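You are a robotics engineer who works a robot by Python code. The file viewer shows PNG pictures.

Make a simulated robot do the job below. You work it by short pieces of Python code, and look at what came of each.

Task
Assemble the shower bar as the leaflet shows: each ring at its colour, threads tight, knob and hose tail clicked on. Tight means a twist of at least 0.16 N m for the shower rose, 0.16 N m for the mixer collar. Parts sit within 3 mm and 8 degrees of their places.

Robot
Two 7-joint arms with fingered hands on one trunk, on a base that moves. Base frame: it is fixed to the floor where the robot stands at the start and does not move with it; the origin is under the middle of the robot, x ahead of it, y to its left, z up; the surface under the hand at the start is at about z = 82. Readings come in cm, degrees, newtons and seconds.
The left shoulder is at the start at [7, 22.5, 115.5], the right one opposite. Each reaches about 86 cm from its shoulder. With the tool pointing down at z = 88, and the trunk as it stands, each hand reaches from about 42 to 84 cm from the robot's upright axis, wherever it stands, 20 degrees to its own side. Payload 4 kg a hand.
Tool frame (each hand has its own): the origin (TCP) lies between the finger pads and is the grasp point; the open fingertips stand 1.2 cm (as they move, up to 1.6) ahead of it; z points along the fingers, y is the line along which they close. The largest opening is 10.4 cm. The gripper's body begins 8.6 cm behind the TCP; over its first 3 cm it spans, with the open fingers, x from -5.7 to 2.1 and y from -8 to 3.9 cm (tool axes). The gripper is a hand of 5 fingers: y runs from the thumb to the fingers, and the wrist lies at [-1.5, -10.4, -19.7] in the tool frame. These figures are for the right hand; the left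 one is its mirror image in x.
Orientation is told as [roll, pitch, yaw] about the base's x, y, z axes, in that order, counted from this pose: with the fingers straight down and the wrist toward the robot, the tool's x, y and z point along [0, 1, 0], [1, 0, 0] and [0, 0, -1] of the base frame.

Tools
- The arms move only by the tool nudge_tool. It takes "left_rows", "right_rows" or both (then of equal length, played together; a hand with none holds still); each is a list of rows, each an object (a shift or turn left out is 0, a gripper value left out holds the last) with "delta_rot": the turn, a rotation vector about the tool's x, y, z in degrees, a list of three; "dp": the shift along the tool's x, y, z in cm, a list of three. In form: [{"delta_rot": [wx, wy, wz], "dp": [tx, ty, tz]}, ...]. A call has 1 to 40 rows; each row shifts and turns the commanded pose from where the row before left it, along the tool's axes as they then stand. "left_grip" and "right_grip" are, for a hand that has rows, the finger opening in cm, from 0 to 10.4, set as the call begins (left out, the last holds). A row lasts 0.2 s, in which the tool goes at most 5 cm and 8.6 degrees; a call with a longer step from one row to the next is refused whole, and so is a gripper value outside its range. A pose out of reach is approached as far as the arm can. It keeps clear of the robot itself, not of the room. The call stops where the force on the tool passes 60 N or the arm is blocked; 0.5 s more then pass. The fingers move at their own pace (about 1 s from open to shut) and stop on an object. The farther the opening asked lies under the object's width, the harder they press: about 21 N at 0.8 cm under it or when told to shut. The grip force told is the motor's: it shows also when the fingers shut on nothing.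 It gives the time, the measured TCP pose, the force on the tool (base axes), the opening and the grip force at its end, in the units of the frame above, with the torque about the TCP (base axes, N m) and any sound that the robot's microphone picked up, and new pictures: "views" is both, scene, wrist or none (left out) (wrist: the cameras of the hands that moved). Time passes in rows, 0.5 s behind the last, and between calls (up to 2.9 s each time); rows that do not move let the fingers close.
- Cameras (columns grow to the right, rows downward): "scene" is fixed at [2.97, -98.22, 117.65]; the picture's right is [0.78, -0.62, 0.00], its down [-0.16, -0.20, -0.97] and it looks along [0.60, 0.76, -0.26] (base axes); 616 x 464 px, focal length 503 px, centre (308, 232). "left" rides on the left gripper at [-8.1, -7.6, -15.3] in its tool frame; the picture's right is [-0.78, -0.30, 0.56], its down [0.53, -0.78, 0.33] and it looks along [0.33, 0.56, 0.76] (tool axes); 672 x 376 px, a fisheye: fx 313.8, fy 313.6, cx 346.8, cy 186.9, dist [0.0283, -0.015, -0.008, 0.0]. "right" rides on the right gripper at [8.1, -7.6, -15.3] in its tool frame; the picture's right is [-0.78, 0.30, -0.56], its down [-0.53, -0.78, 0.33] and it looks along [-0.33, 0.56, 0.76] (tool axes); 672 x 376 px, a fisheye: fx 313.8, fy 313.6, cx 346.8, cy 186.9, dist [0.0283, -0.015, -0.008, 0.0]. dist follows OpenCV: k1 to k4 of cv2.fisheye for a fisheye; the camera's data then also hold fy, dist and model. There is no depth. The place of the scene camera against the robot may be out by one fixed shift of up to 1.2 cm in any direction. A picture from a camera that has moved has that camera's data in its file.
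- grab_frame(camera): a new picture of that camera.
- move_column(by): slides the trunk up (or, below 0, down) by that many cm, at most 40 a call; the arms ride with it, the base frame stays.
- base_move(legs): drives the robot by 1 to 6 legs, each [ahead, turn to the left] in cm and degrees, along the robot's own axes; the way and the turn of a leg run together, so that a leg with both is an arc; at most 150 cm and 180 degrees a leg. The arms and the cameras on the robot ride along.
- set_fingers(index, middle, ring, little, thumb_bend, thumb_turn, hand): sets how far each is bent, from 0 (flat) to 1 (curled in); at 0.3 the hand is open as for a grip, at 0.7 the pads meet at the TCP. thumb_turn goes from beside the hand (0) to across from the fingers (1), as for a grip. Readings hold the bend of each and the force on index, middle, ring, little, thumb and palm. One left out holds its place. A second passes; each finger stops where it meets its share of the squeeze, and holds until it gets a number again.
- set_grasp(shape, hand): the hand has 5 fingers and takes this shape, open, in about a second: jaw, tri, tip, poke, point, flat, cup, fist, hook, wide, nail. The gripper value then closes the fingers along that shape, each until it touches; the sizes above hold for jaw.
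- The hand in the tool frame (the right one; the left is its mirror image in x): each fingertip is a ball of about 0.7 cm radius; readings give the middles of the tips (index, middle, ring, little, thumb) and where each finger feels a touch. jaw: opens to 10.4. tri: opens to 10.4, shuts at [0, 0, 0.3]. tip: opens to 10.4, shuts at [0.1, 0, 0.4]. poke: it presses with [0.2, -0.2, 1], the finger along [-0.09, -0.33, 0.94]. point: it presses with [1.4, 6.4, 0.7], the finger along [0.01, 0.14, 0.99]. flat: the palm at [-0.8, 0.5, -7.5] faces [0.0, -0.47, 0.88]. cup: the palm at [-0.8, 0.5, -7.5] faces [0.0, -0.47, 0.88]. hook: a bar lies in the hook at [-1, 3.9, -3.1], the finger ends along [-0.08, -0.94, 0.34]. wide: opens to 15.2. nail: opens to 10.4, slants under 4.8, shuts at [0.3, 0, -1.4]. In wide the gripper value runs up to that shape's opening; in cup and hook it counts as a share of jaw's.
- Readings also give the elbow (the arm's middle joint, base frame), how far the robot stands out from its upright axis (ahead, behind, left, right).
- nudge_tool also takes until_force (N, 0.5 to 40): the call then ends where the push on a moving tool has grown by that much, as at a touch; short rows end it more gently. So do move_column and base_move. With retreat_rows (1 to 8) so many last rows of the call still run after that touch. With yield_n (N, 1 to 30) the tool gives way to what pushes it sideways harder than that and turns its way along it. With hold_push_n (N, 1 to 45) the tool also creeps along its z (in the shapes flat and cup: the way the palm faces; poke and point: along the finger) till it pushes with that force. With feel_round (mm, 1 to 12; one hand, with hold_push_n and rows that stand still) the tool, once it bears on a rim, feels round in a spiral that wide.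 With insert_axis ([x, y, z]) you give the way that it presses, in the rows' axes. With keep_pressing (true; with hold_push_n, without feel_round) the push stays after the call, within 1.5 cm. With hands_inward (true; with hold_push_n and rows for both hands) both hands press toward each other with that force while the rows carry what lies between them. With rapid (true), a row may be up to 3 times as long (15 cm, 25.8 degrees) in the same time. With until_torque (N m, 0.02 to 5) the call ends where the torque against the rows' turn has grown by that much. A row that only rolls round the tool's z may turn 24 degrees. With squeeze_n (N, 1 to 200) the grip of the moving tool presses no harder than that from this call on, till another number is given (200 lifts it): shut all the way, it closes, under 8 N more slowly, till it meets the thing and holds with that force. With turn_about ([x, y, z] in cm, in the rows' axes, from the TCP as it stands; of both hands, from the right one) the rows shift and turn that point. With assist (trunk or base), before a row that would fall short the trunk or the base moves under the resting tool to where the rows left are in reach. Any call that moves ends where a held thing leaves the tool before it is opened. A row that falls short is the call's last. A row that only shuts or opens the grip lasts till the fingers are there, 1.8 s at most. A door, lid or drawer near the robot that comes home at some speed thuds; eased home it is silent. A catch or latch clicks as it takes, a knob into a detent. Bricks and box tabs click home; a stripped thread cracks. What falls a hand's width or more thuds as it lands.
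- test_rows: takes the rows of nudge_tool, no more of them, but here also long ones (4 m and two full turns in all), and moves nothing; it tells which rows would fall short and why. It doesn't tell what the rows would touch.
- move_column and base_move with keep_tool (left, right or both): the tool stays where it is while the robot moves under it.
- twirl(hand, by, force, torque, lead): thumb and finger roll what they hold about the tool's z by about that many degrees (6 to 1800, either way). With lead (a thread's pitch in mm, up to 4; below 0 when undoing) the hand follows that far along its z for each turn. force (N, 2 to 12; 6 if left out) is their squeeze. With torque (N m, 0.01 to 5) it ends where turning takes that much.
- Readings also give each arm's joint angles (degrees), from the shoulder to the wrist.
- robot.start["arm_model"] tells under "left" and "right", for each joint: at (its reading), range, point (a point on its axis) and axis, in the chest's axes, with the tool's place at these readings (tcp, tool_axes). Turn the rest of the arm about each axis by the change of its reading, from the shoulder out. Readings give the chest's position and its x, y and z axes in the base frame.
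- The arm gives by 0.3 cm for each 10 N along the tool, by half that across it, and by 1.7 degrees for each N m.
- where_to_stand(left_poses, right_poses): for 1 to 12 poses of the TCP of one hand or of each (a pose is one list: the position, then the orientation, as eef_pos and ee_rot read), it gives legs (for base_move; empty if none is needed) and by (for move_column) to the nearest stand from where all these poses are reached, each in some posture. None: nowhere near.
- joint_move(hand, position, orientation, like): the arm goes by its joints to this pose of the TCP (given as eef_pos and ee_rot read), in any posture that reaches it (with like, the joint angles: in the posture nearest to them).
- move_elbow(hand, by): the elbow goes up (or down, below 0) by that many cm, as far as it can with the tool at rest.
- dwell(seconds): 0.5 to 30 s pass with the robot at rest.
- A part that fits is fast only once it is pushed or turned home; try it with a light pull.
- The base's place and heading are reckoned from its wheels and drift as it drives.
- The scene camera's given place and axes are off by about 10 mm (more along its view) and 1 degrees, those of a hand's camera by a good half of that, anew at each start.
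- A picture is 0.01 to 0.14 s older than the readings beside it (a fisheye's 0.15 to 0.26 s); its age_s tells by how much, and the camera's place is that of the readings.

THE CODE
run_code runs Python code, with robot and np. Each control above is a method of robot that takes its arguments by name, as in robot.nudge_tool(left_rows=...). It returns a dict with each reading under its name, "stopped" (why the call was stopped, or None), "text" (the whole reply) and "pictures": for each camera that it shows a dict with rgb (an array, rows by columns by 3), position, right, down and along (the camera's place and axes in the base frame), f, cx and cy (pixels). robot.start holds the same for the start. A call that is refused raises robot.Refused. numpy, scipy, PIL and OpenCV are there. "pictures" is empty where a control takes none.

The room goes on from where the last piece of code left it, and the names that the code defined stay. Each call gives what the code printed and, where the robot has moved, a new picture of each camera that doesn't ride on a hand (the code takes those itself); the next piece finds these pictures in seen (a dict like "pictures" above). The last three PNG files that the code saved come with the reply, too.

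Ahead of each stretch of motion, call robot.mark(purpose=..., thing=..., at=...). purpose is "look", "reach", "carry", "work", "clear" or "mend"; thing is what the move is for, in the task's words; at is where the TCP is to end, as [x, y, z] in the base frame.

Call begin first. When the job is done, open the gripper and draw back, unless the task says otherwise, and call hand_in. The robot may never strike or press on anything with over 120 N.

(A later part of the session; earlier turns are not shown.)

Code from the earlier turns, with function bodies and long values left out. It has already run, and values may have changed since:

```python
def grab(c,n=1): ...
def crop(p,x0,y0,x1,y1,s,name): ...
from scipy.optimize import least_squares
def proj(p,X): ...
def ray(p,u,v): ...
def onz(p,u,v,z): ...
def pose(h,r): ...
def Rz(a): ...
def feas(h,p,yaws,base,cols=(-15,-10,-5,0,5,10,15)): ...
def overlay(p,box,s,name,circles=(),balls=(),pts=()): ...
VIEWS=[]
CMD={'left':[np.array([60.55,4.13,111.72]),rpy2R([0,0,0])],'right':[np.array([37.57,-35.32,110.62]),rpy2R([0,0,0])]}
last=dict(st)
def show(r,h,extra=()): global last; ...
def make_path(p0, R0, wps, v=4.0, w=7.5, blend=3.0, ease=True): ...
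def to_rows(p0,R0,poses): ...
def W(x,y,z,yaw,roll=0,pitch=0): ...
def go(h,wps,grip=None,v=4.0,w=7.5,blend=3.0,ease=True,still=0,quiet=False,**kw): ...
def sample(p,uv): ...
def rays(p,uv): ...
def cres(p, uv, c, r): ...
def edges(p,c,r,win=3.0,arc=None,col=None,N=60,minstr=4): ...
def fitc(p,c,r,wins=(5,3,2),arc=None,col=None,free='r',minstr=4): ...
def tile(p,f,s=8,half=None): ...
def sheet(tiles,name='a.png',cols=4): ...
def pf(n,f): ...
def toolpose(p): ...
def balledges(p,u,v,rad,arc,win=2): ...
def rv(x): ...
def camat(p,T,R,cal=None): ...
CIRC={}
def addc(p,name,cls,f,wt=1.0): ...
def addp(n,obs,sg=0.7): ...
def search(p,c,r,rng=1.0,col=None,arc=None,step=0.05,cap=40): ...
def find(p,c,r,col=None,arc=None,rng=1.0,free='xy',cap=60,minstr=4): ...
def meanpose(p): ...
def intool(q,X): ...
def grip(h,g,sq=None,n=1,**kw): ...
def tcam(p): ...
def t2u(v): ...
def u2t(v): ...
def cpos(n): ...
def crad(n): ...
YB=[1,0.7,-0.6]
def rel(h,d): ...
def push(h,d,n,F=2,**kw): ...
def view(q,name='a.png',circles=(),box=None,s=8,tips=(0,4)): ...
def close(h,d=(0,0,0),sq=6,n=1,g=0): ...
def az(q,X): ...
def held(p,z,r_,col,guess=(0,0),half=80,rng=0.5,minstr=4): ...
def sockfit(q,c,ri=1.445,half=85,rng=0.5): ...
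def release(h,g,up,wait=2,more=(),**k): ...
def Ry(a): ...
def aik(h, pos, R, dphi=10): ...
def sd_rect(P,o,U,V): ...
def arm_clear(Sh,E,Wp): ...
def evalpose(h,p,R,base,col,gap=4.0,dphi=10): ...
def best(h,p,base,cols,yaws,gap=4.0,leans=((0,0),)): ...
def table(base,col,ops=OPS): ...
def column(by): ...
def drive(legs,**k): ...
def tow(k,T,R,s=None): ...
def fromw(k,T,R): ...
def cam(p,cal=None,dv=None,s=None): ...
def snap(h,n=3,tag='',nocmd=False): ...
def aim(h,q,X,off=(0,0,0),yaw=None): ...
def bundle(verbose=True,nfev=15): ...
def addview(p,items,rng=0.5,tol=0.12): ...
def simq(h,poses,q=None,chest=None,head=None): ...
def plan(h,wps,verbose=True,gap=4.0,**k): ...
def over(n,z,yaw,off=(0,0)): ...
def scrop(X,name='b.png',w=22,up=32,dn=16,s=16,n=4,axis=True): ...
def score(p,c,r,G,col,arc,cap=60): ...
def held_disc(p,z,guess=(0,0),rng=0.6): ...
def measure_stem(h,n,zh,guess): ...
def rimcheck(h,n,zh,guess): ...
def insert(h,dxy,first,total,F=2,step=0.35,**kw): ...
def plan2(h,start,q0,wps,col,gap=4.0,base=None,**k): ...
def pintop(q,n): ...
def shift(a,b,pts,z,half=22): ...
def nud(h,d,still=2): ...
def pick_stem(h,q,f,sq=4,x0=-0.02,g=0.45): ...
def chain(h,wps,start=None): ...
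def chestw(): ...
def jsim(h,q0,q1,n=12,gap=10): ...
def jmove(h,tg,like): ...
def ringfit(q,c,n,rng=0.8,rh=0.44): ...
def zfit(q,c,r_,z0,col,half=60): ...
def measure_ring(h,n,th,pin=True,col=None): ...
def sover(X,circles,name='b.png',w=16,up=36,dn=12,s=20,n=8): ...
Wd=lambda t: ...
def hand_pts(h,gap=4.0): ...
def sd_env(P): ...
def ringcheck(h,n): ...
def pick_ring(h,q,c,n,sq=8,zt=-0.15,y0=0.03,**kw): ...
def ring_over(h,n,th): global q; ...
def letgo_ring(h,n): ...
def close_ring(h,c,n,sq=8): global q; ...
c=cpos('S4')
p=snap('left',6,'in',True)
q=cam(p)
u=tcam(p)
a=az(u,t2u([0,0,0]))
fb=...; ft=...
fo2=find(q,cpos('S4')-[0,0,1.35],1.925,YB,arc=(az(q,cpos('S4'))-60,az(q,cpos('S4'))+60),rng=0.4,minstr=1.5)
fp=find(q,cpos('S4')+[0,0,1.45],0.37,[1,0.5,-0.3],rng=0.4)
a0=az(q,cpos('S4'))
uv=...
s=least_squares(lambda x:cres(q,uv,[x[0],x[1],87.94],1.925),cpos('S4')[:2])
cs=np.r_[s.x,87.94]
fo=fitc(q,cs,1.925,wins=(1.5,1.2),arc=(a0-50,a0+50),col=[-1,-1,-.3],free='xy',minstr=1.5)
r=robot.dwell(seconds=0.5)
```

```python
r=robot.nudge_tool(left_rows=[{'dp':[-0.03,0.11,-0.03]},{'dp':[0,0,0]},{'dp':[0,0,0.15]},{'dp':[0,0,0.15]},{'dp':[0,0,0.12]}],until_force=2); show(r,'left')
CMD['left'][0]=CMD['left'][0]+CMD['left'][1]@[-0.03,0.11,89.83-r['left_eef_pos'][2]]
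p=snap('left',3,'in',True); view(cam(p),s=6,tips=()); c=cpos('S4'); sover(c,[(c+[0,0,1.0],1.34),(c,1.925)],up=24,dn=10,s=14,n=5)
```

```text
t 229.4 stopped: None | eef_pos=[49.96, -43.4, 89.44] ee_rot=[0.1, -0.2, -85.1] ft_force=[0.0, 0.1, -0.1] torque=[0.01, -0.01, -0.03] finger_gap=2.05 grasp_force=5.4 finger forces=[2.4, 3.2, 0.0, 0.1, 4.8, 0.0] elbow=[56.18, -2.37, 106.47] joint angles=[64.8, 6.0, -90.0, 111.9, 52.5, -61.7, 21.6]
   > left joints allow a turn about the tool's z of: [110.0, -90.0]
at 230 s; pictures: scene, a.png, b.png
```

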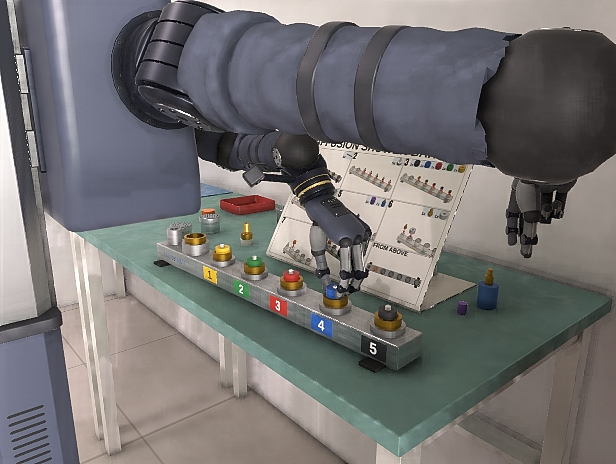

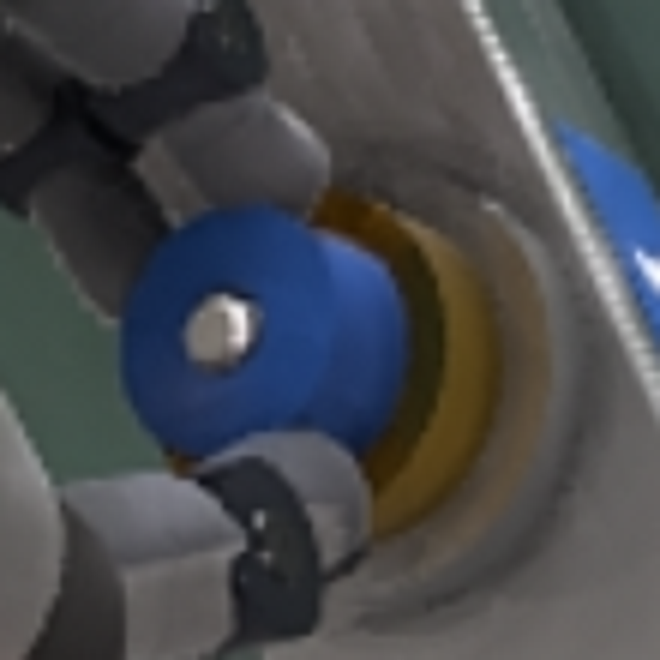

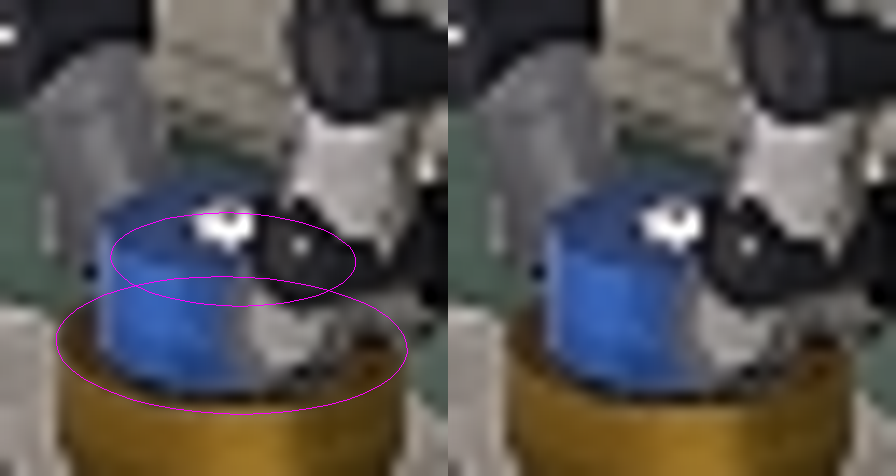

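```python
robot.mark(purpose='clear',thing='blue ring',at=[49.92,-44.05,94.5])
letgo_ring('left','S4')
```

```text
t 230.6 stopped: None | eef_pos=[49.96, -43.45, 89.61] ee_rot=[0.1, -0.2, -85.1] ft_force=[0.7, -0.9, -1.1] torque=[0.03, -0.02, 0.02] finger_gap=3.77 grasp_force=0.0 finger forces=[0.0, 0.0, 0.0, 0.1, 0.1, 0.0] elbow=[56.42, -2.52, 106.46] joint angles=[64.9, 5.9, -89.8, 111.9, 52.7, -61.8, 21.6]
   > left joints allow a turn about the tool's z of: [110.0, -90.0]
at 231 s; pictures: scene, a.png, b.png
```

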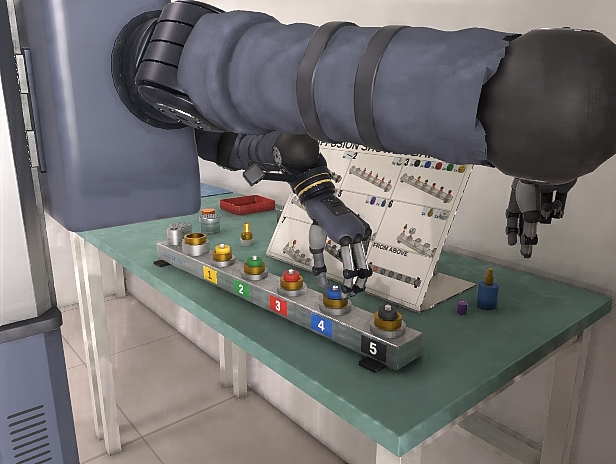

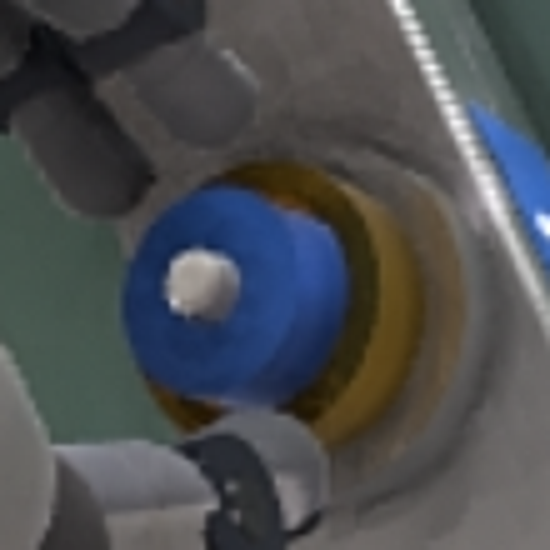

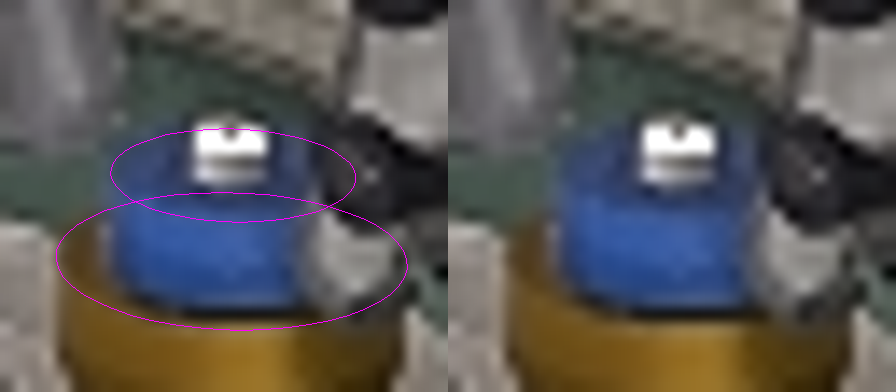

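```python
print([(i,v['tag'],v['hand']) for i,v in enumerate(VIEWS)][-30:])
v=[v for v in VIEWS if v['tag']=='blue3'][0]; q=cam(v)
f=find(q,[51.3,16.5,86.19],2.38,None,rng=0.8); print(f['c'],f['n'])
uv=proj(q,f['c']-[0,0,2]).astype(int); 
c=f['c']
a=overlay(q,(uv[0]-55,uv[1]-50,uv[0]+55,uv[1]+50),7,None,circles=[(c,2.38),(c-[0,0,0.1],2.65),(c-[0,0,1.3],2.65),(c-[0,0,4.24],2.4)])
b=overlay(q,(uv[0]-55,uv[1]-50,uv[0]+55,uv[1]+50),7,None); sheet([a,b],'a.png')
S=grab('scene',10); crop(S,160,195,270,265,12,'b.png')
```

```text
[(65, 'regrip', 'right'), (66, 'regrip2', 'right'), (67, 'regrip3', 'right'), (68, 'open', 'right'), (69, 'hoverR', 'right'), (70, 'pre', 'right'), (71, 'grip', 'right'), (72, 'overS3', 'right'), (73, 'inS3', 'right'), (74, 'overS3', 'right'), (75, 'inS3', 'right'), (76, 'open', 'right'), (77, 'black', 'left'), (78, 'black2', 'left'), (79, 'pre', 'left'), (80, 'grip', 'left'), (81, 'overS5', 'left'), (82, 'overS5', 'left'), (83, 'in', 'left'), (84, 'open', 'left'), (85, 'blue2', 'left'), (86, 'blue3', 'left'), (87, 'pre', 'left'), (88, 'grip', 'left'), (89, 'overS4', 'left'), (90, 'overS4', 'left'), (91, 'in', 'left'), (92, 'in', 'left'), (93, 'in', 'left'), (94, 'open', 'left')]
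[51.58 16.35 86.19] 59
at 231 s; pictures: a.png, b.png
```

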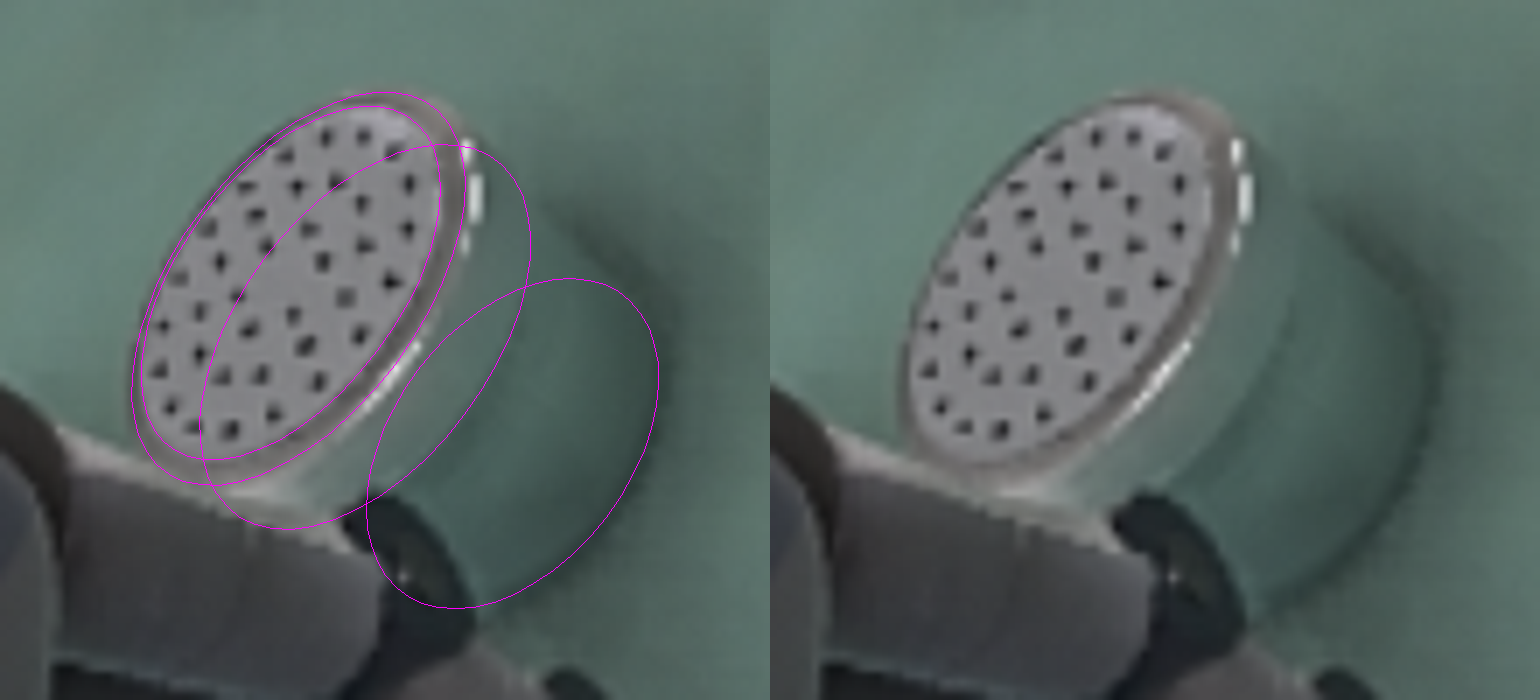

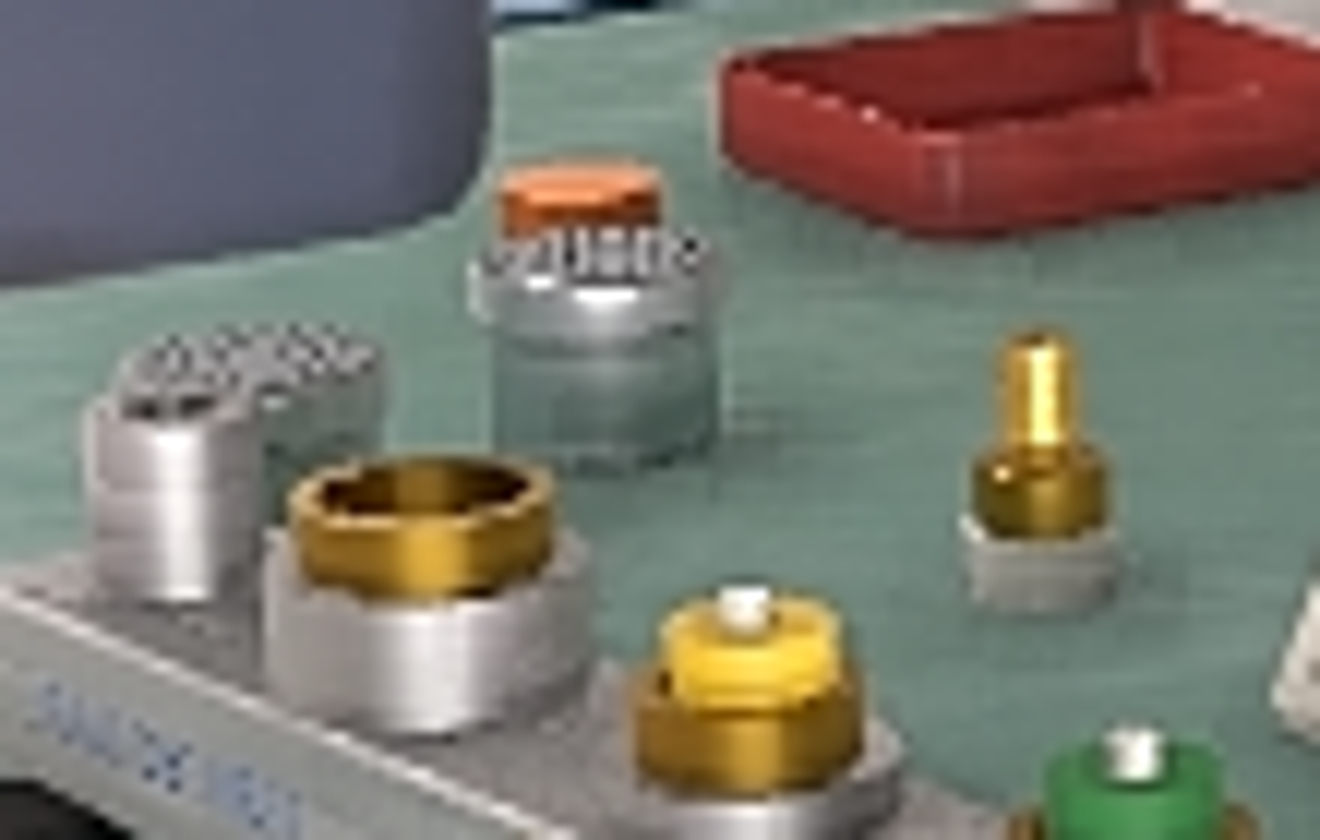

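```python
c=CMD['left'][0]
for yaw in (-10,-25):
    plan('left',[(c+[0,0,5.5],CMD['left'][1]),W(55,-24,96,-80),W(56,-4,96,-60),W(68,8,95,-40),over('rose3',92,yaw),over('rose3',90,yaw),over('rose3',85.8,yaw)],gap=7.5)
print(pose('left',last),CMD['left'],fromw(1,*CMD['left'])[0])
for n in ('S5','S4','S3','S2','S1'):
  for col in (5,12):
    out=[]
    for yaw in range(-30,-181,-15):
        b=best('left',np.r_[CIRC[n][0],91],(19.3,-27,0.5),[col],[yaw],gap=5.5); out.append('%d:%s'%(yaw,'-' if b is None else b[0]))
    print(n,col,' '.join(out))
```

```text
rows 23 err 0.00 arm clear 11.4@22 hand 4.7@14 pt9 margin j4 8 end q [ 64.  59. -76.  71.  79. -40.   1.] elbow [ 43.  23. 113.] | every row is in reach
rows 23 err 0.00 arm clear 11.4@22 hand 4.7@14 pt9 margin j4 8 end q [ 63.  57. -73.  63.  97. -45. -29.] elbow [ 44.  22. 112.] | every row is in reach
(array([ 49.96, -43.45,  89.61]), array([[ 1.  ,  0.09,  0.  ],
       [ 0.09, -1.  , -0.  ],
       [ 0.  ,  0.  , -1.  ]])) [array([ 49.59, -43.69,  89.55]), array([[ 1.  ,  0.09,  0.  ],
       [ 0.09, -1.  ,  0.  ],
       [ 0.  ,  0.  , -1.  ]])] [ 49.71 -43.22  89.55]
S5 5 -30:0.4 -45:1.8 -60:2.9 -75:3.6 -90:3.8 -105:3.5 -120:2.7 -135:1.3 -150:- -165:- -180:-
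S5 12 -30:1.0 -45:2.2 -60:3.1 -75:3.7 -90:3.9 -105:3.5 -120:2.5 -135:1.0 -150:- -165:- -180:-
S4 5 -30:4.7 -45:3.9 -60:3.1 -75:4.3 -90:6.1 -105:6.1 -120:6.1 -135:6.0 -150:5.9 -165:4.3 -180:2.6
S4 12 -30:4.7 -45:4.3 -60:3.5 -75:4.7 -90:6.1 -105:6.1 -120:6.1 -135:6.0 -150:5.7 -165:4.1 -180:2.3
S3 5 -30:2.0 -45:1.6 -60:2.0 -75:3.3 -90:5.2 -105:6.0 -120:6.1 -135:6.1 -150:6.1 -165:6.1 -180:6.1
S3 12 -30:2.6 -45:2.2 -60:2.6 -75:3.7 -90:5.5 -105:6.1 -120:6.1 -135:6.1 -150:6.1 -165:6.1 -180:6.1
S2 5 -30:- -45:- -60:- -75:0.5 -90:2.0 -105:3.7 -120:5.5 -135:6.0 -150:6.1 -165:6.1 -180:6.1
S2 12 -30:1.0 -45:1.1 -60:1.7 -75:2.8 -90:4.2 -105:5.8 -120:6.0 -135:6.1 -150:6.1 -165:6.1 -180:6.1
S1 5 -30:- -45:- -60:- -75:- -90:0.2 -105:1.8 -120:3.3 -135:4.7 -150:5.8 -165:6.0 -180:6.0
S1 12 -30:- -45:- -60:- -75:1.2 -90:2.6 -105:4.0 -120:5.4 -135:6.0 -150:6.0 -165:6.1 -180:6.1
at 231 s; pictures: scene
```

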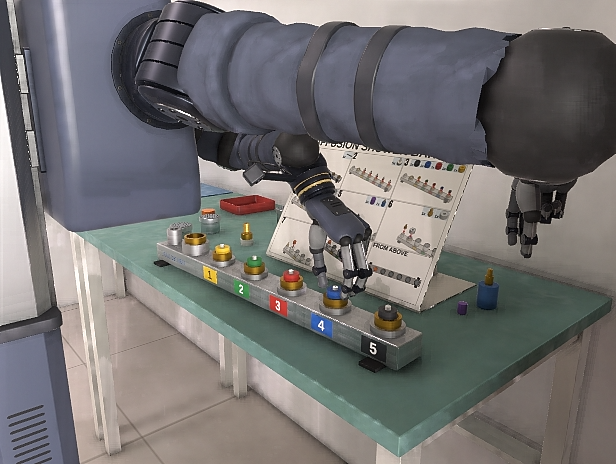

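```python
CMD['left'][0]=CMD['left'][0]+[0.27,-0.25,0]
c=CMD['left'][0]
robot.mark(purpose='reach',thing='shower rose',at=[82.9,15.64,85.8])
r=go('left',[(c+[0,0,5.5],CMD['left'][1]),W(55,-24,96,-80),W(55.5,-3,96,-60),W(68,9,95,-35),over('rose3',92,-15),over('rose3',90,-15)],grip=4.0,still=1)
r=robot.set_grasp(shape='tip',hand='left'); show(r,'left',['fingertips'])
p=snap('left',3,'rose3h'); q=cam(p); f=find(q,cpos('rose3'),2.38,None,rng=0.6); print(f['c'],f['n'],f['rms'],intool(q,f['c']),q['T']-CMD['left'][0])
c=f['c']; view(q,'a.png',circles=[(c,2.38),(c-[0,0,1.3],2.65),(c-[0,0,4.24],2.42)],box=(270,150,450,320),s=5)
crop(q,0,0,672,376,2,'b.png')
```

```text
t 235.5 stopped: None | eef_pos=[83.08, 16.16, 89.7] ee_rot=[-0.1, 0.0, -15.1] ft_force=[-0.6, -0.7, 0.2] torque=[0.01, 0.03, 0.0] finger_gap=3.98 grasp_force=0.1 finger forces=[0.0, 0.1, 0.0, 0.0, 0.0, 0.0] elbow=[42.73, 23.63, 113.95] joint angles=[67.3, 60.4, -74.4, 71.8, 85.0, -45.7, -6.8]
   > left joints allow a turn about the tool's z of: [50.0, -140.0]
t 236.4 stopped: None | eef_pos=[83.13, 16.23, 89.62] ee_rot=[0.0, 0.0, -15.1] ft_force=[-0.5, 0.2, 1.5] torque=[-0.02, -0.03, -0.01] finger_gap=9.9 grasp_force=0.1 finger forces=[0.1, 0.1, 0.0, 0.0, 0.0, 0.0] elbow=[42.78, 23.68, 113.94] joint angles=[67.2, 60.4, -74.4, 71.8, 85.0, -45.5, -6.9] fingertips=[[0.0, 5.52, 0.31], [0.86, -0.41, -4.27], [2.5, -0.69, -5.58], [3.55, -0.9, -6.23], [-0.04, -5.78, 0.19]]
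[82.61 16.07 86.19] 31 0.4250145957959948 [ 0.26 -0.38  3.62] [ 0.01  0.08 -0.19]
at 236 s; pictures: scene, a.png, b.png
```

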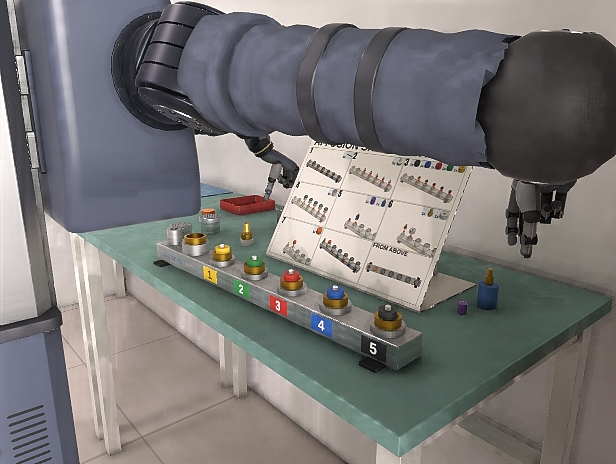

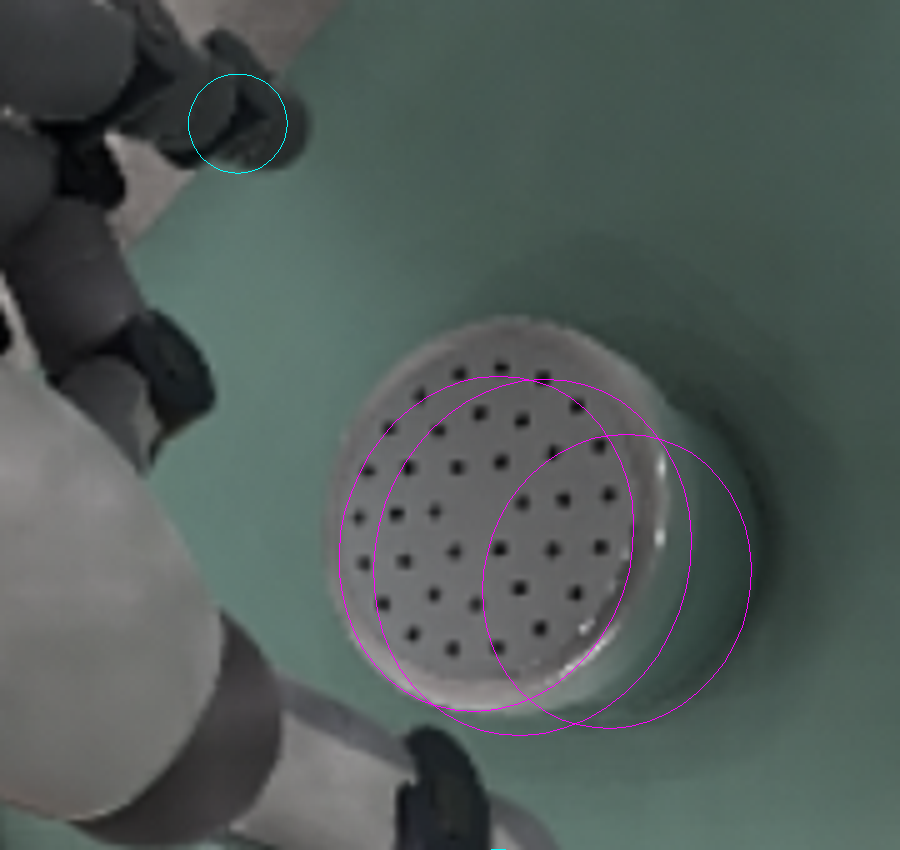

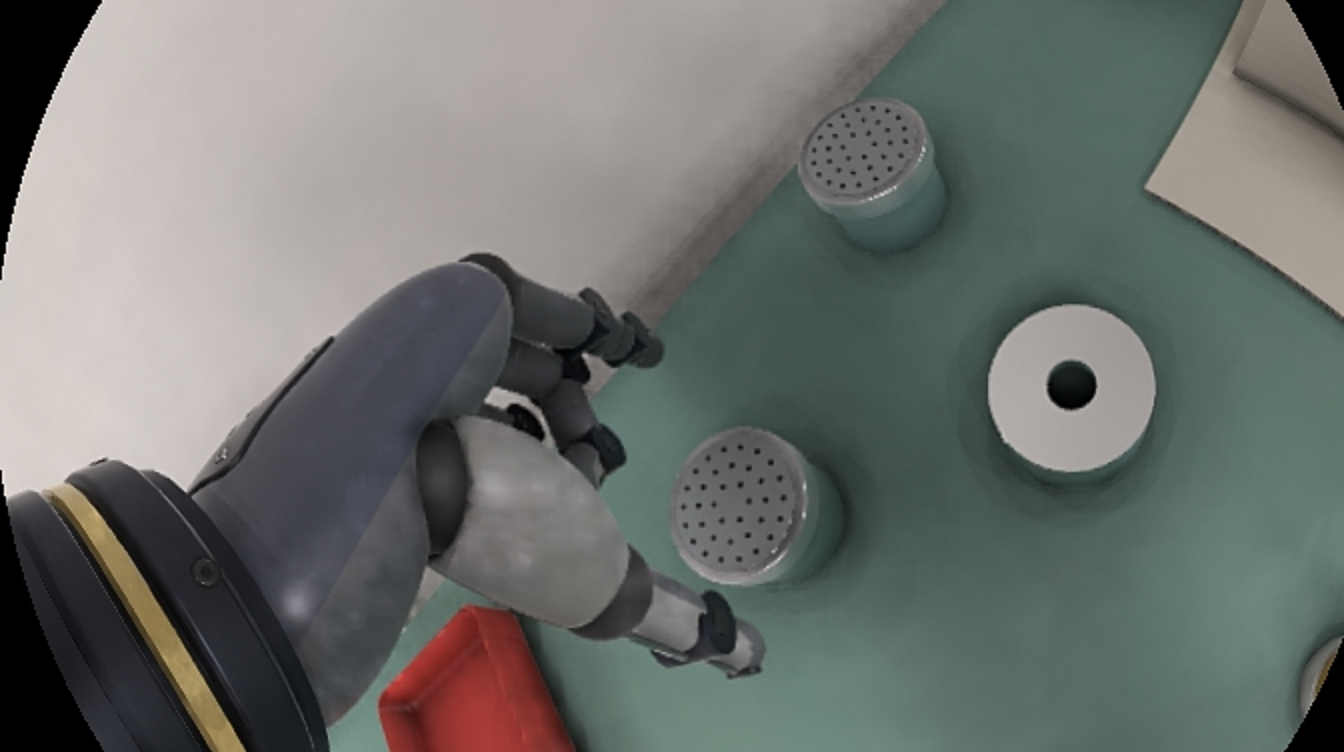

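```python
from scipy import ndimage as ndi
def dots(q,c,rad=2.9,thr=0.35):
    g=q['_f'].mean(2); bg=ndi.median_filter(g,7); d=(bg-ndi.gaussian_filter(g,0.6))/np.maximum(bg,10)
    mx=(d==ndi.maximum_filter(d,3))&(d>thr); out=[]
    for v,u in zip(*np.nonzero(mx)):
        if not(2<u<g.shape[1]-3 and 2<v<g.shape[0]-3): continue
        X=onz(q,u,v,c[2])
        if np.linalg.norm(X[:2]-c[:2])>rad or ray(q,u,v)[2]>0: continue
        w=np.clip(d[v-2:v+3,u-2:u+3]-0.3*d[v,u],0,None); yy,xx=np.mgrid[-2:3,-2:3]
        out.append((u+(w*xx).sum()/w.sum(),v+(w*yy).sum()/w.sum()))
    return np.array(out)
D=dots(q,cpos('rose3'),thr=0.25); X=np.array([onz(q,u,v,86.19) for u,v in D]); print(len(D)); cc=X.mean(0); print(cc,intool(q,cc))
rr=np.linalg.norm((X-cc)[:,:2],axis=1); aa=np.degrees(np.arctan2(*(X-cc)[:,1::-1].T)); o=np.lexsort((aa,np.round(rr/0.65)))
print([(round(float(rr[i]),2),round(float(aa[i]))) for i in o])
```

```text
36
[83.   15.79 86.19] [0.09 0.07 3.62]
[(0.71, -128), (0.72, -69), (0.71, -8), (0.71, 52), (0.71, 111), (0.71, 172), (1.37, -158), (1.35, -129), (1.36, -99), (1.37, -69), (1.37, -38), (1.37, -8), (1.37, 22), (1.37, 51), (1.38, 82), (1.38, 112), (1.37, 142), (1.37, 172), (2.03, -168), (2.04, -148), (2.03, -128), (2.02, -108), (2.02, -89), (2.03, -68), (2.02, -48), (2.03, -28), (2.02, -8), (2.03, 11), (2.02, 32), (2.02, 52), (2.02, 72), (2.02, 92), (2.03, 112), (2.01, 132), (2.02, 152), (2.02, 172)]
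at 236 s; pictures: none, as the robot has not moved
```

```python
PAT=np.array([[r_*np.cos(a),r_*np.sin(a),0] for r_,n in ((0.712,6),(1.37,12),(2.025,18)) for a in np.arange(n)*2*np.pi/n])
def rosefit(q,c,thr=0.25,rng=1.0,verbose=True,full=True,dz=(0,)):
    c=np.array(c,float); best_=None
    for z in c[2]+np.array(dz):
        c2=c.copy(); 
        if z!=c[2]: c2=onz(q,*proj(q,c),z)
        D=dots(q,c2,rad=2.3+rng,thr=thr); X=np.array([onz(q,u,v,z) for u,v in D])[:,:2]
        g=np.arange(-rng,rng+.01,0.08); G=np.stack(np.meshgrid(g,g,indexing='ij'),-1).reshape(-1,2)+c2[:2]
        from scipy.spatial import cKDTree
        T=cKDTree(X)
        for ph in np.arange(0,60,2.5):
            P=(PAT@Rz(ph).T)[:,:2]; d=T.query(G[:,None]+P[None])[0]; sc=np.exp(-(d/0.15)**2).sum(1); i=sc.argmax()
            if best_ is None or sc[i]>best_[0]: best_=(sc[i],np.r_[G[i],z],ph,D)
    _,c,ph,D=best_
    x=np.r_[c,0,0,ph]; M=lambda x:x[:3]+PAT@(rv([x[3],x[4],0])@Rz(x[5])).T
    for it,tol in enumerate((3,2,1.2)):
        uv=proj(q,M(x)); d=np.linalg.norm(uv[:,None]-D[None],axis=2); j=d.argmin(1); k=d.min(1)<tol
        pri=(lambda x:np.r_[(x[2]-c[2])*0.05,x[3:5]*0.02]) if full else (lambda x:np.r_[(x[2]-c[2])*1e3,x[3:5]*1e3])
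        s=least_squares(lambda x:np.r_[(proj(q,M(x)[k])-D[j[k]]).ravel(),pri(x)],x,loss='soft_l1',f_scale=0.3); x=s.x
    e=np.sqrt(np.mean(s.fun[:-3]**2)); n=rv([x[3],x[4],0])[:,2]
    f=dict(c=x[:3],tilt=x[3:5],n=n,ph=x[5]%60,N=int(k.sum()),rms=e,P=M(x))
    if verbose: print('rose c',x[:3].round(2),'tilt',x[3:5].round(1),'ph %.1f N %d rms %.2f'%(x[5]%60,k.sum(),e),*(('tool',intool(q,x[:3]).round(2),'axis',np.degrees(q['R'].T@-n)[:2].round(1)) if 'T' in q else ()))
    return f
f=rosefit(q,cpos('rose3')); f0=rosefit(q,cpos('rose3'),full=False)
f4=rosefit(q,cpos('rose4')); f4=rosefit(q,cpos('rose4'),full=False)
for i in (85,86): 
    q2=cam(VIEWS[i]); rosefit(q2,[51.5,16.4,86.19]); 
```

```text
rose c [83.03 15.8  86.14] tilt [ 0.1 -0.3] ph 51.7 N 36 rms 0.09 tool [0.12 0.09 3.67] axis [0.3 0.2]
rose c [83.   15.79 86.19] tilt [ 0. -0.] ph 51.7 N 36 rms 0.10 tool [0.09 0.06 3.62] axis [ 0. -0.]
rose c [90.16  2.69 86.16] tilt [-0.1 -0. ] ph 35.4 N 36 rms 0.08 tool [-10.71  10.37   3.67] axis [0. 0.]
rose c [90.13  2.7  86.19] tilt [-0.  0.] ph 35.5 N 36 rms 0.09 tool [-10.71  10.34   3.63] axis [ 0. -0.]
rose c [51.9  16.17 85.84] tilt [0.3 0.2] ph 19.1 N 32 rms 0.10 tool [ 0.49 11.79  1.26] axis [ 0.1 -0.5]
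rose c [51.99 16.23 85.94] tilt [-0.2 -0.1] ph 19.0 N 36 rms 0.11 tool [ 0.45 12.29 -0.56] axis [-0.1  0.1]
at 236 s; pictures: none, as the robot has not moved
```

```python
t=intool(q,f['c'])
r=go('left',[rel('left',[t[0]*0.8,t[1]*0.8,t[2]+0.42])],grip=7.0,v=1.2,still=2)
p=snap('left',3,'rosepre',True); q=cam(p); f=rosefit(q,f['c']); c=f['c']; print(last['left_fingertips'])
view(q,'a.png',circles=[(c,2.38),(c-[0,0,1.3],2.65),(c-[0,0,4.24],2.42)],box=(260,150,440,320),s=5)
```

```text
t 237.9 stopped: None | eef_pos=[83.31, 16.26, 85.7] ee_rot=[0.0, 0.0, -15.1] ft_force=[0.1, -0.1, -0.3] torque=[0.03, -0.04, 0.02] finger_gap=7.06 grasp_force=0.1 finger forces=[0.1, 0.1, 0.1, 0.0, 0.0, 0.0] elbow=[43.45, 23.08, 112.06] joint angles=[63.2, 58.0, -74.2, 68.0, 85.6, -41.4, -9.6]
   > left joints allow a turn about the tool's z of: [50.0, -130.0]
rose c [82.98 15.8  86.02] tilt [ 0.  -0.2] ph 51.5 N 36 rms 0.10 tool [-0.01 -0.05 -0.36] axis [0.1 0.2]
[[-0.02, 4.15, 0.38], [0.89, -0.27, -4.61], [2.5, -0.69, -5.58], [3.68, -0.81, -6.07], [-0.02, -4.27, 0.36]]
at 238 s; pictures: scene, a.png
```

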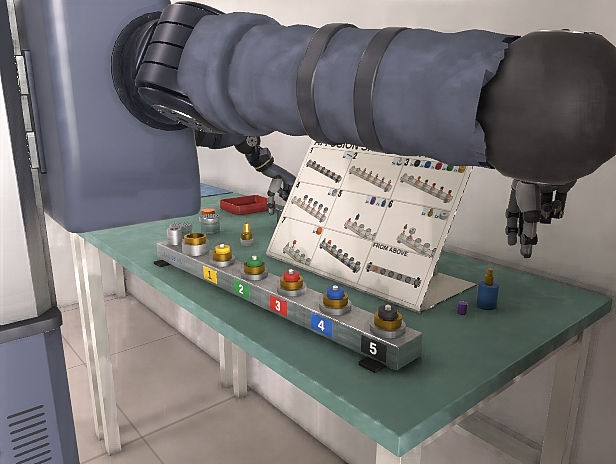

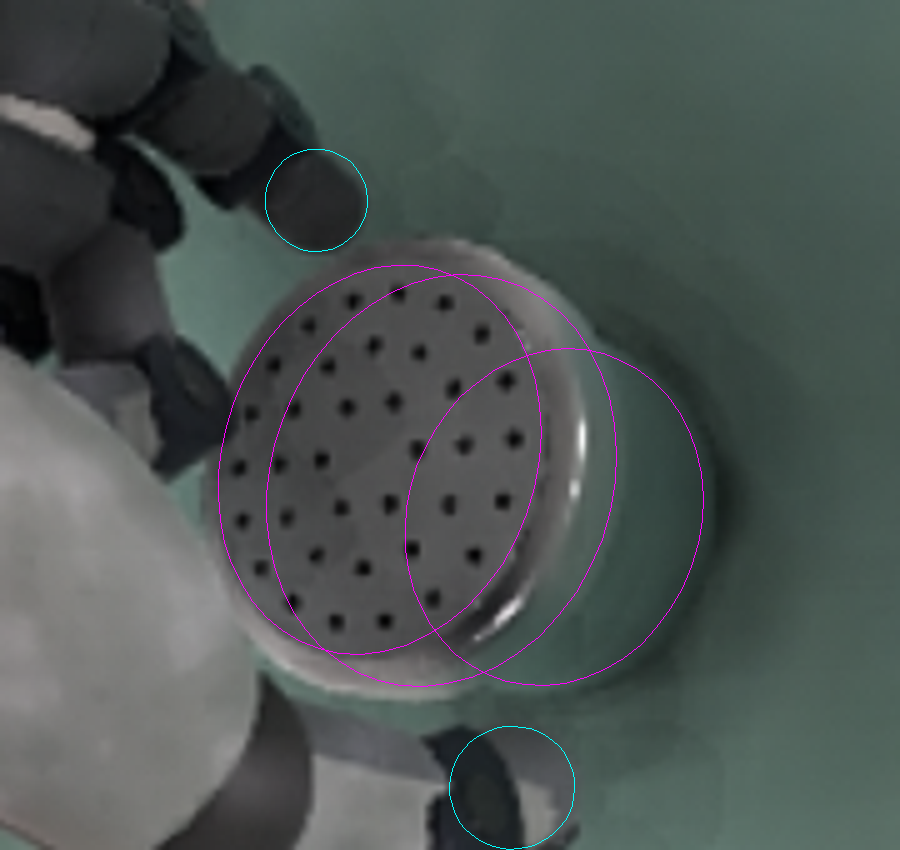

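```python
r=robot.nudge_tool(left_rows=[{'dp':[0,0,0]}]*5,left_grip=4.4,squeeze_n=9); show(r,'left',['fingertips','touch','mean force'])
p=snap('left',3,'rosegrip',True); q=cam(p); f=rosefit(q,f['c']); c=f['c']
view(q,'a.png',circles=[(c,2.38),(c-[0,0,0.4],2.9),(c-[0,0,1.3],2.9),(c-[0,0,4.1],2.42)],box=(260,150,440,320),s=5)
HELD=intool(q,f['c'])
plan('left',[(CMD['left'][0]+[0,0,7],CMD['left'][1]),W(68,9,97,-35),W(55.5,-3,98,-60),W(53,-26,98,-80),over('S4',97,-85,HELD[:2]),over('S4',94.2,-85,HELD[:2])],gap=6)
```

```text
t 239.8 stopped: None | eef_pos=[83.3, 16.27, 85.71] ee_rot=[0.0, 0.0, -15.1] ft_force=[-0.2, 0.0, 0.3] torque=[0.01, -0.03, 0.05] finger_gap=4.93 grasp_force=9.4 finger forces=[8.4, 0.0, 0.0, 0.1, 8.6, 0.0] elbow=[43.35, 23.14, 112.32] joint angles=[63.2, 58.1, -74.2, 68.0, 85.6, -41.4, -9.5] fingertips=[[0.01, 3.21, 0.38], [0.88, -0.32, -6.01], [2.5, -0.66, -6.45], [3.64, -0.7, -6.83], [-0.01, -3.35, 0.29]] touch=[[0.11, 2.77, 0.52], None, None, None, [0.11, -2.78, 0.45]] mean force=[-0.32, -0.01, -0.11]
   > left joints allow a turn about the tool's z of: [50.0, -130.0]
rose c [83.08 15.77 86.07] tilt [0.1 0.2] ph 51.2 N 36 rms 0.10 tool [-0.02  0.07 -0.4 ] axis [ 0.1 -0.2]
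rows 23 err 0.00 arm clear 13.0@22 hand 6.7@7 pt9 margin j4 5 end q [ 70.   5. -86. 113.  59. -65.  23.] elbow [ 57.  -3. 109.] | every row is in reach
at 240 s; pictures: scene, a.png
```

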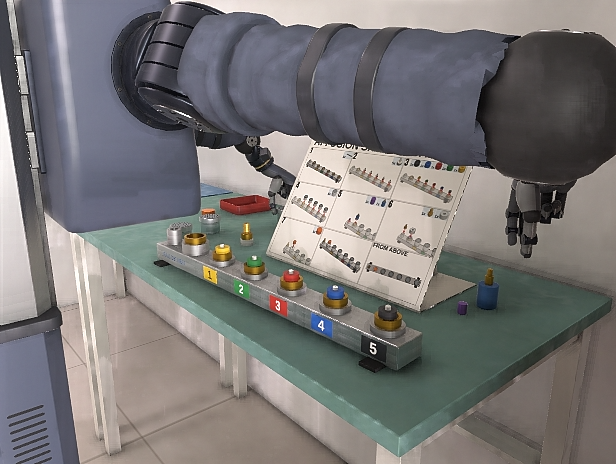

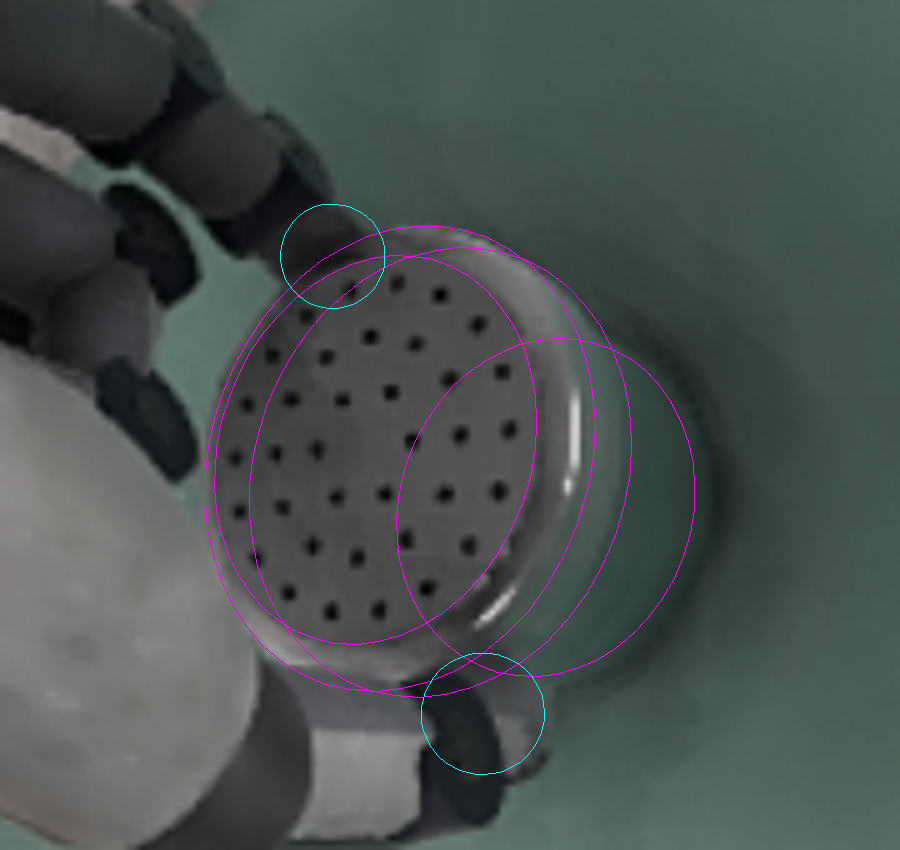

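```python
robot.mark(purpose='carry',thing='shower rose',at=[49.92,-44.05,91.7])
r=go('left',[(CMD['left'][0]+[0,0,7],CMD['left'][1]),W(68,9,96,-35),W(56,-3,97,-60),W(54,-26,97,-80),over('S4',96.5,-85,HELD[:2]),over('S4',93.8,-85,HELD[:2])],still=3)
print(r.get('left_mean force'))
p=snap('left',4,'roseS4',True); q=cam(p); f=rosefit(q,Wd(HELD)); c=f['c']; print('map',intool(q,cpos('S4')))
cs=cpos('S4'); view(q,'a.png',circles=[(c,2.38),(c-4.15*f['n'],2.45),(cs,1.925),(cs-[0,0,1.35],1.925)],box=(290,170,440,310),s=7,tips=())
sc=sover(cs,[(c-4.15*f['n'],2.45),(c,2.38),(cs,1.925)],up=52,dn=20,w=28,s=11)
```

```text
t 245.1 stopped: None | eef_pos=[49.92, -43.51, 93.87] ee_rot=[-0.2, -0.3, -85.1] ft_force=[0.3, -0.2, -0.2] torque=[-0.02, 0.03, 0.01] finger_gap=4.91 grasp_force=8.9 finger forces=[8.3, 0.0, 0.0, 0.1, 8.1, 0.0] elbow=[56.95, -2.62, 108.67] joint angles=[69.2, 5.2, -86.0, 114.2, 57.8, -65.3, 23.1]
   > left joints allow a turn about the tool's z of: [110.0, -90.0]
[0.14, -0.42, -1.16]
rose c [ 49.74 -44.06  94.07] tilt [ 0.  -2.1] ph 40.7 N 36 rms 0.11 tool [-0.01  0.11 -0.3 ] axis [ 2.2 -0.2]
map [0.19 0.07 5.84]
at 245 s; pictures: scene, a.png, b.png
```

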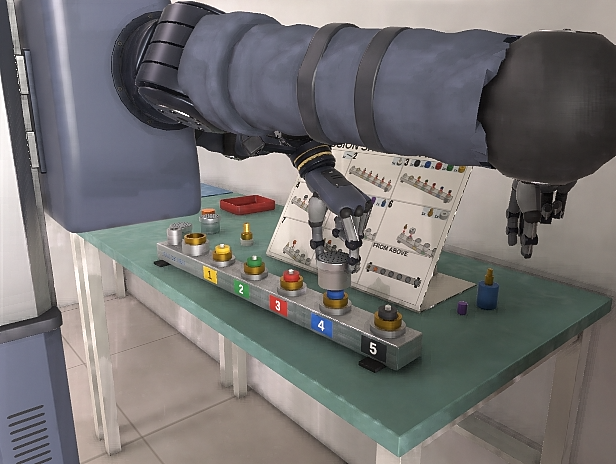

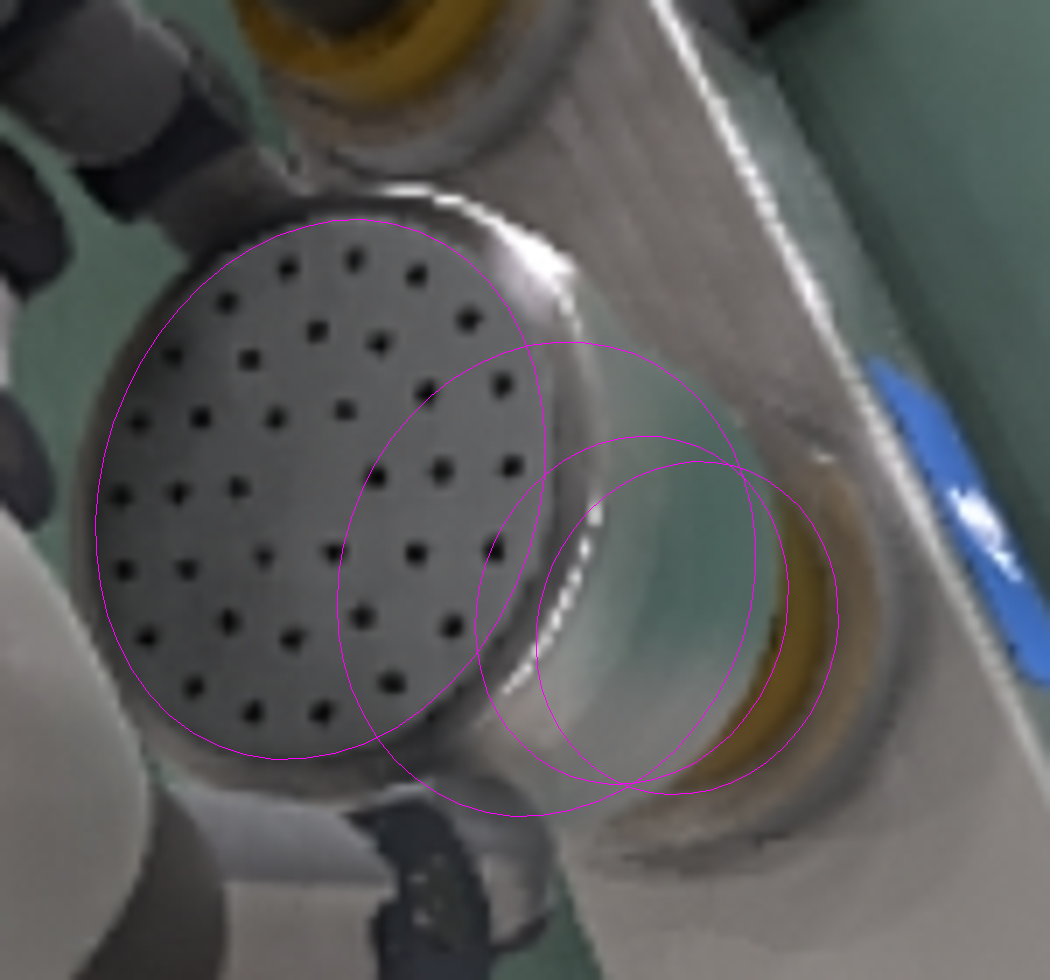

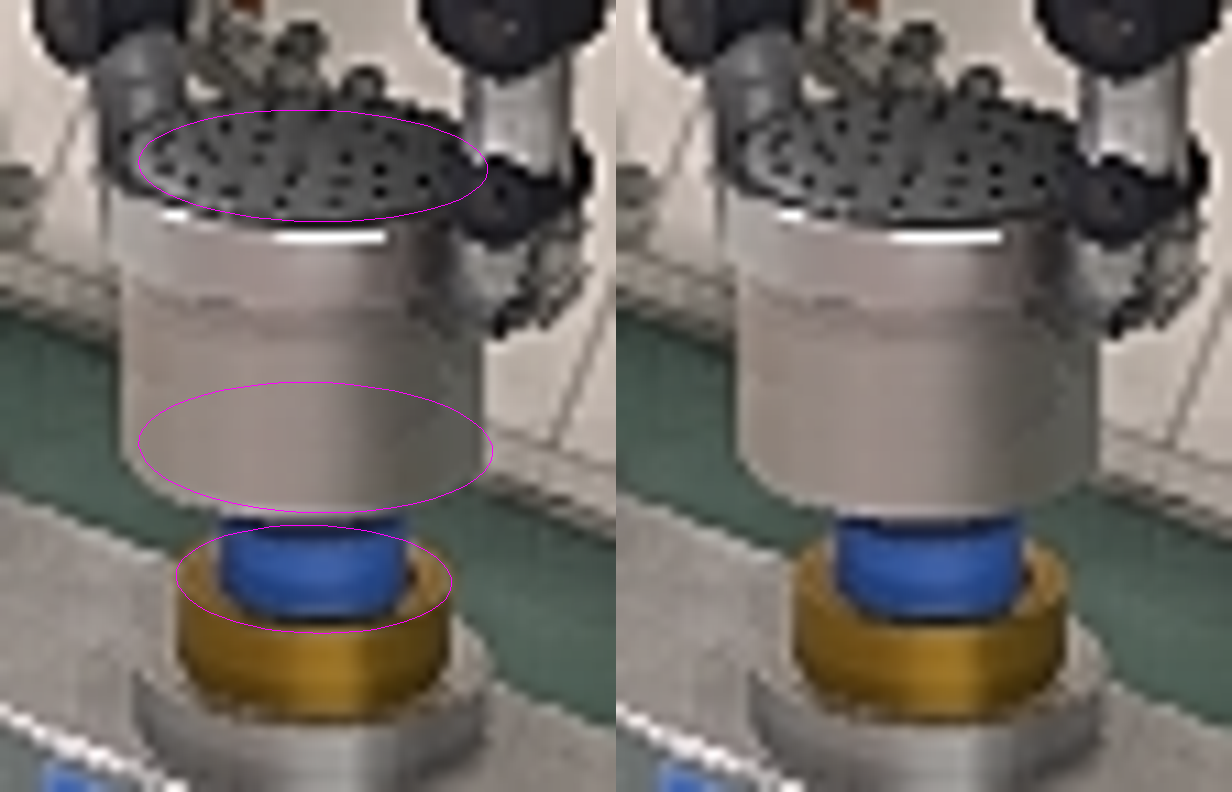

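```python
r=insert('left',[0.18,0.0],0.6,3.2,F=2.5,step=0.3)
p=snap('left',4,'roseS4on',True); q=cam(p); f=rosefit(q,Wd(HELD)); c=f['c']; print('map',intool(q,cpos('S4')))
cs=cpos('S4'); view(q,'a.png',circles=[(c,2.38),(c-4.15*f['n'],2.52),(cs,1.925),(cs-[0,0,1.35],1.925)],box=(290,170,440,310),s=6,tips=())
sc=sover(cs,[(c-4.15*f['n'],2.52),(c,2.38),(cs-[0,0,1.35],1.925)],up=42,dn=22,w=28,s=11)
```

```text
t 247.3 stopped: stopped in row 9 (left hand): the force on the tool changed by as much as was asked; the commanded pose now lies on the row's line, as far along as the tool got | eef_pos=[50.38, -43.37, 91.93] ee_rot=[-0.2, -0.3, -85.1] ft_force=[0.6, -0.2, -1.1] torque=[-0.01, 0.01, 0.02] finger_gap=4.91 grasp_force=9.3 finger forces=[8.5, 0.0, 0.0, 0.1, 8.2, 0.1] elbow=[57.18, -2.77, 107.81] joint angles=[67.3, 5.8, -87.5, 112.7, 56.1, -63.4, 21.6] touch=[[0.05, 2.73, 0.42], None, None, None, [0.11, -2.82, 0.3]]
   > left joints allow a turn about the tool's z of: [110.0, -90.0]
went down 1.94 of 3.2
rose c [ 50.29 -43.89  92.23] tilt [-0.4  0.1] ph 40.2 N 36 rms 0.11 tool [ 0.05  0.02 -0.35] axis [0.1 0.1]
map [-0.32  0.12  3.94]
at 247 s; pictures: scene, a.png, b.png
```

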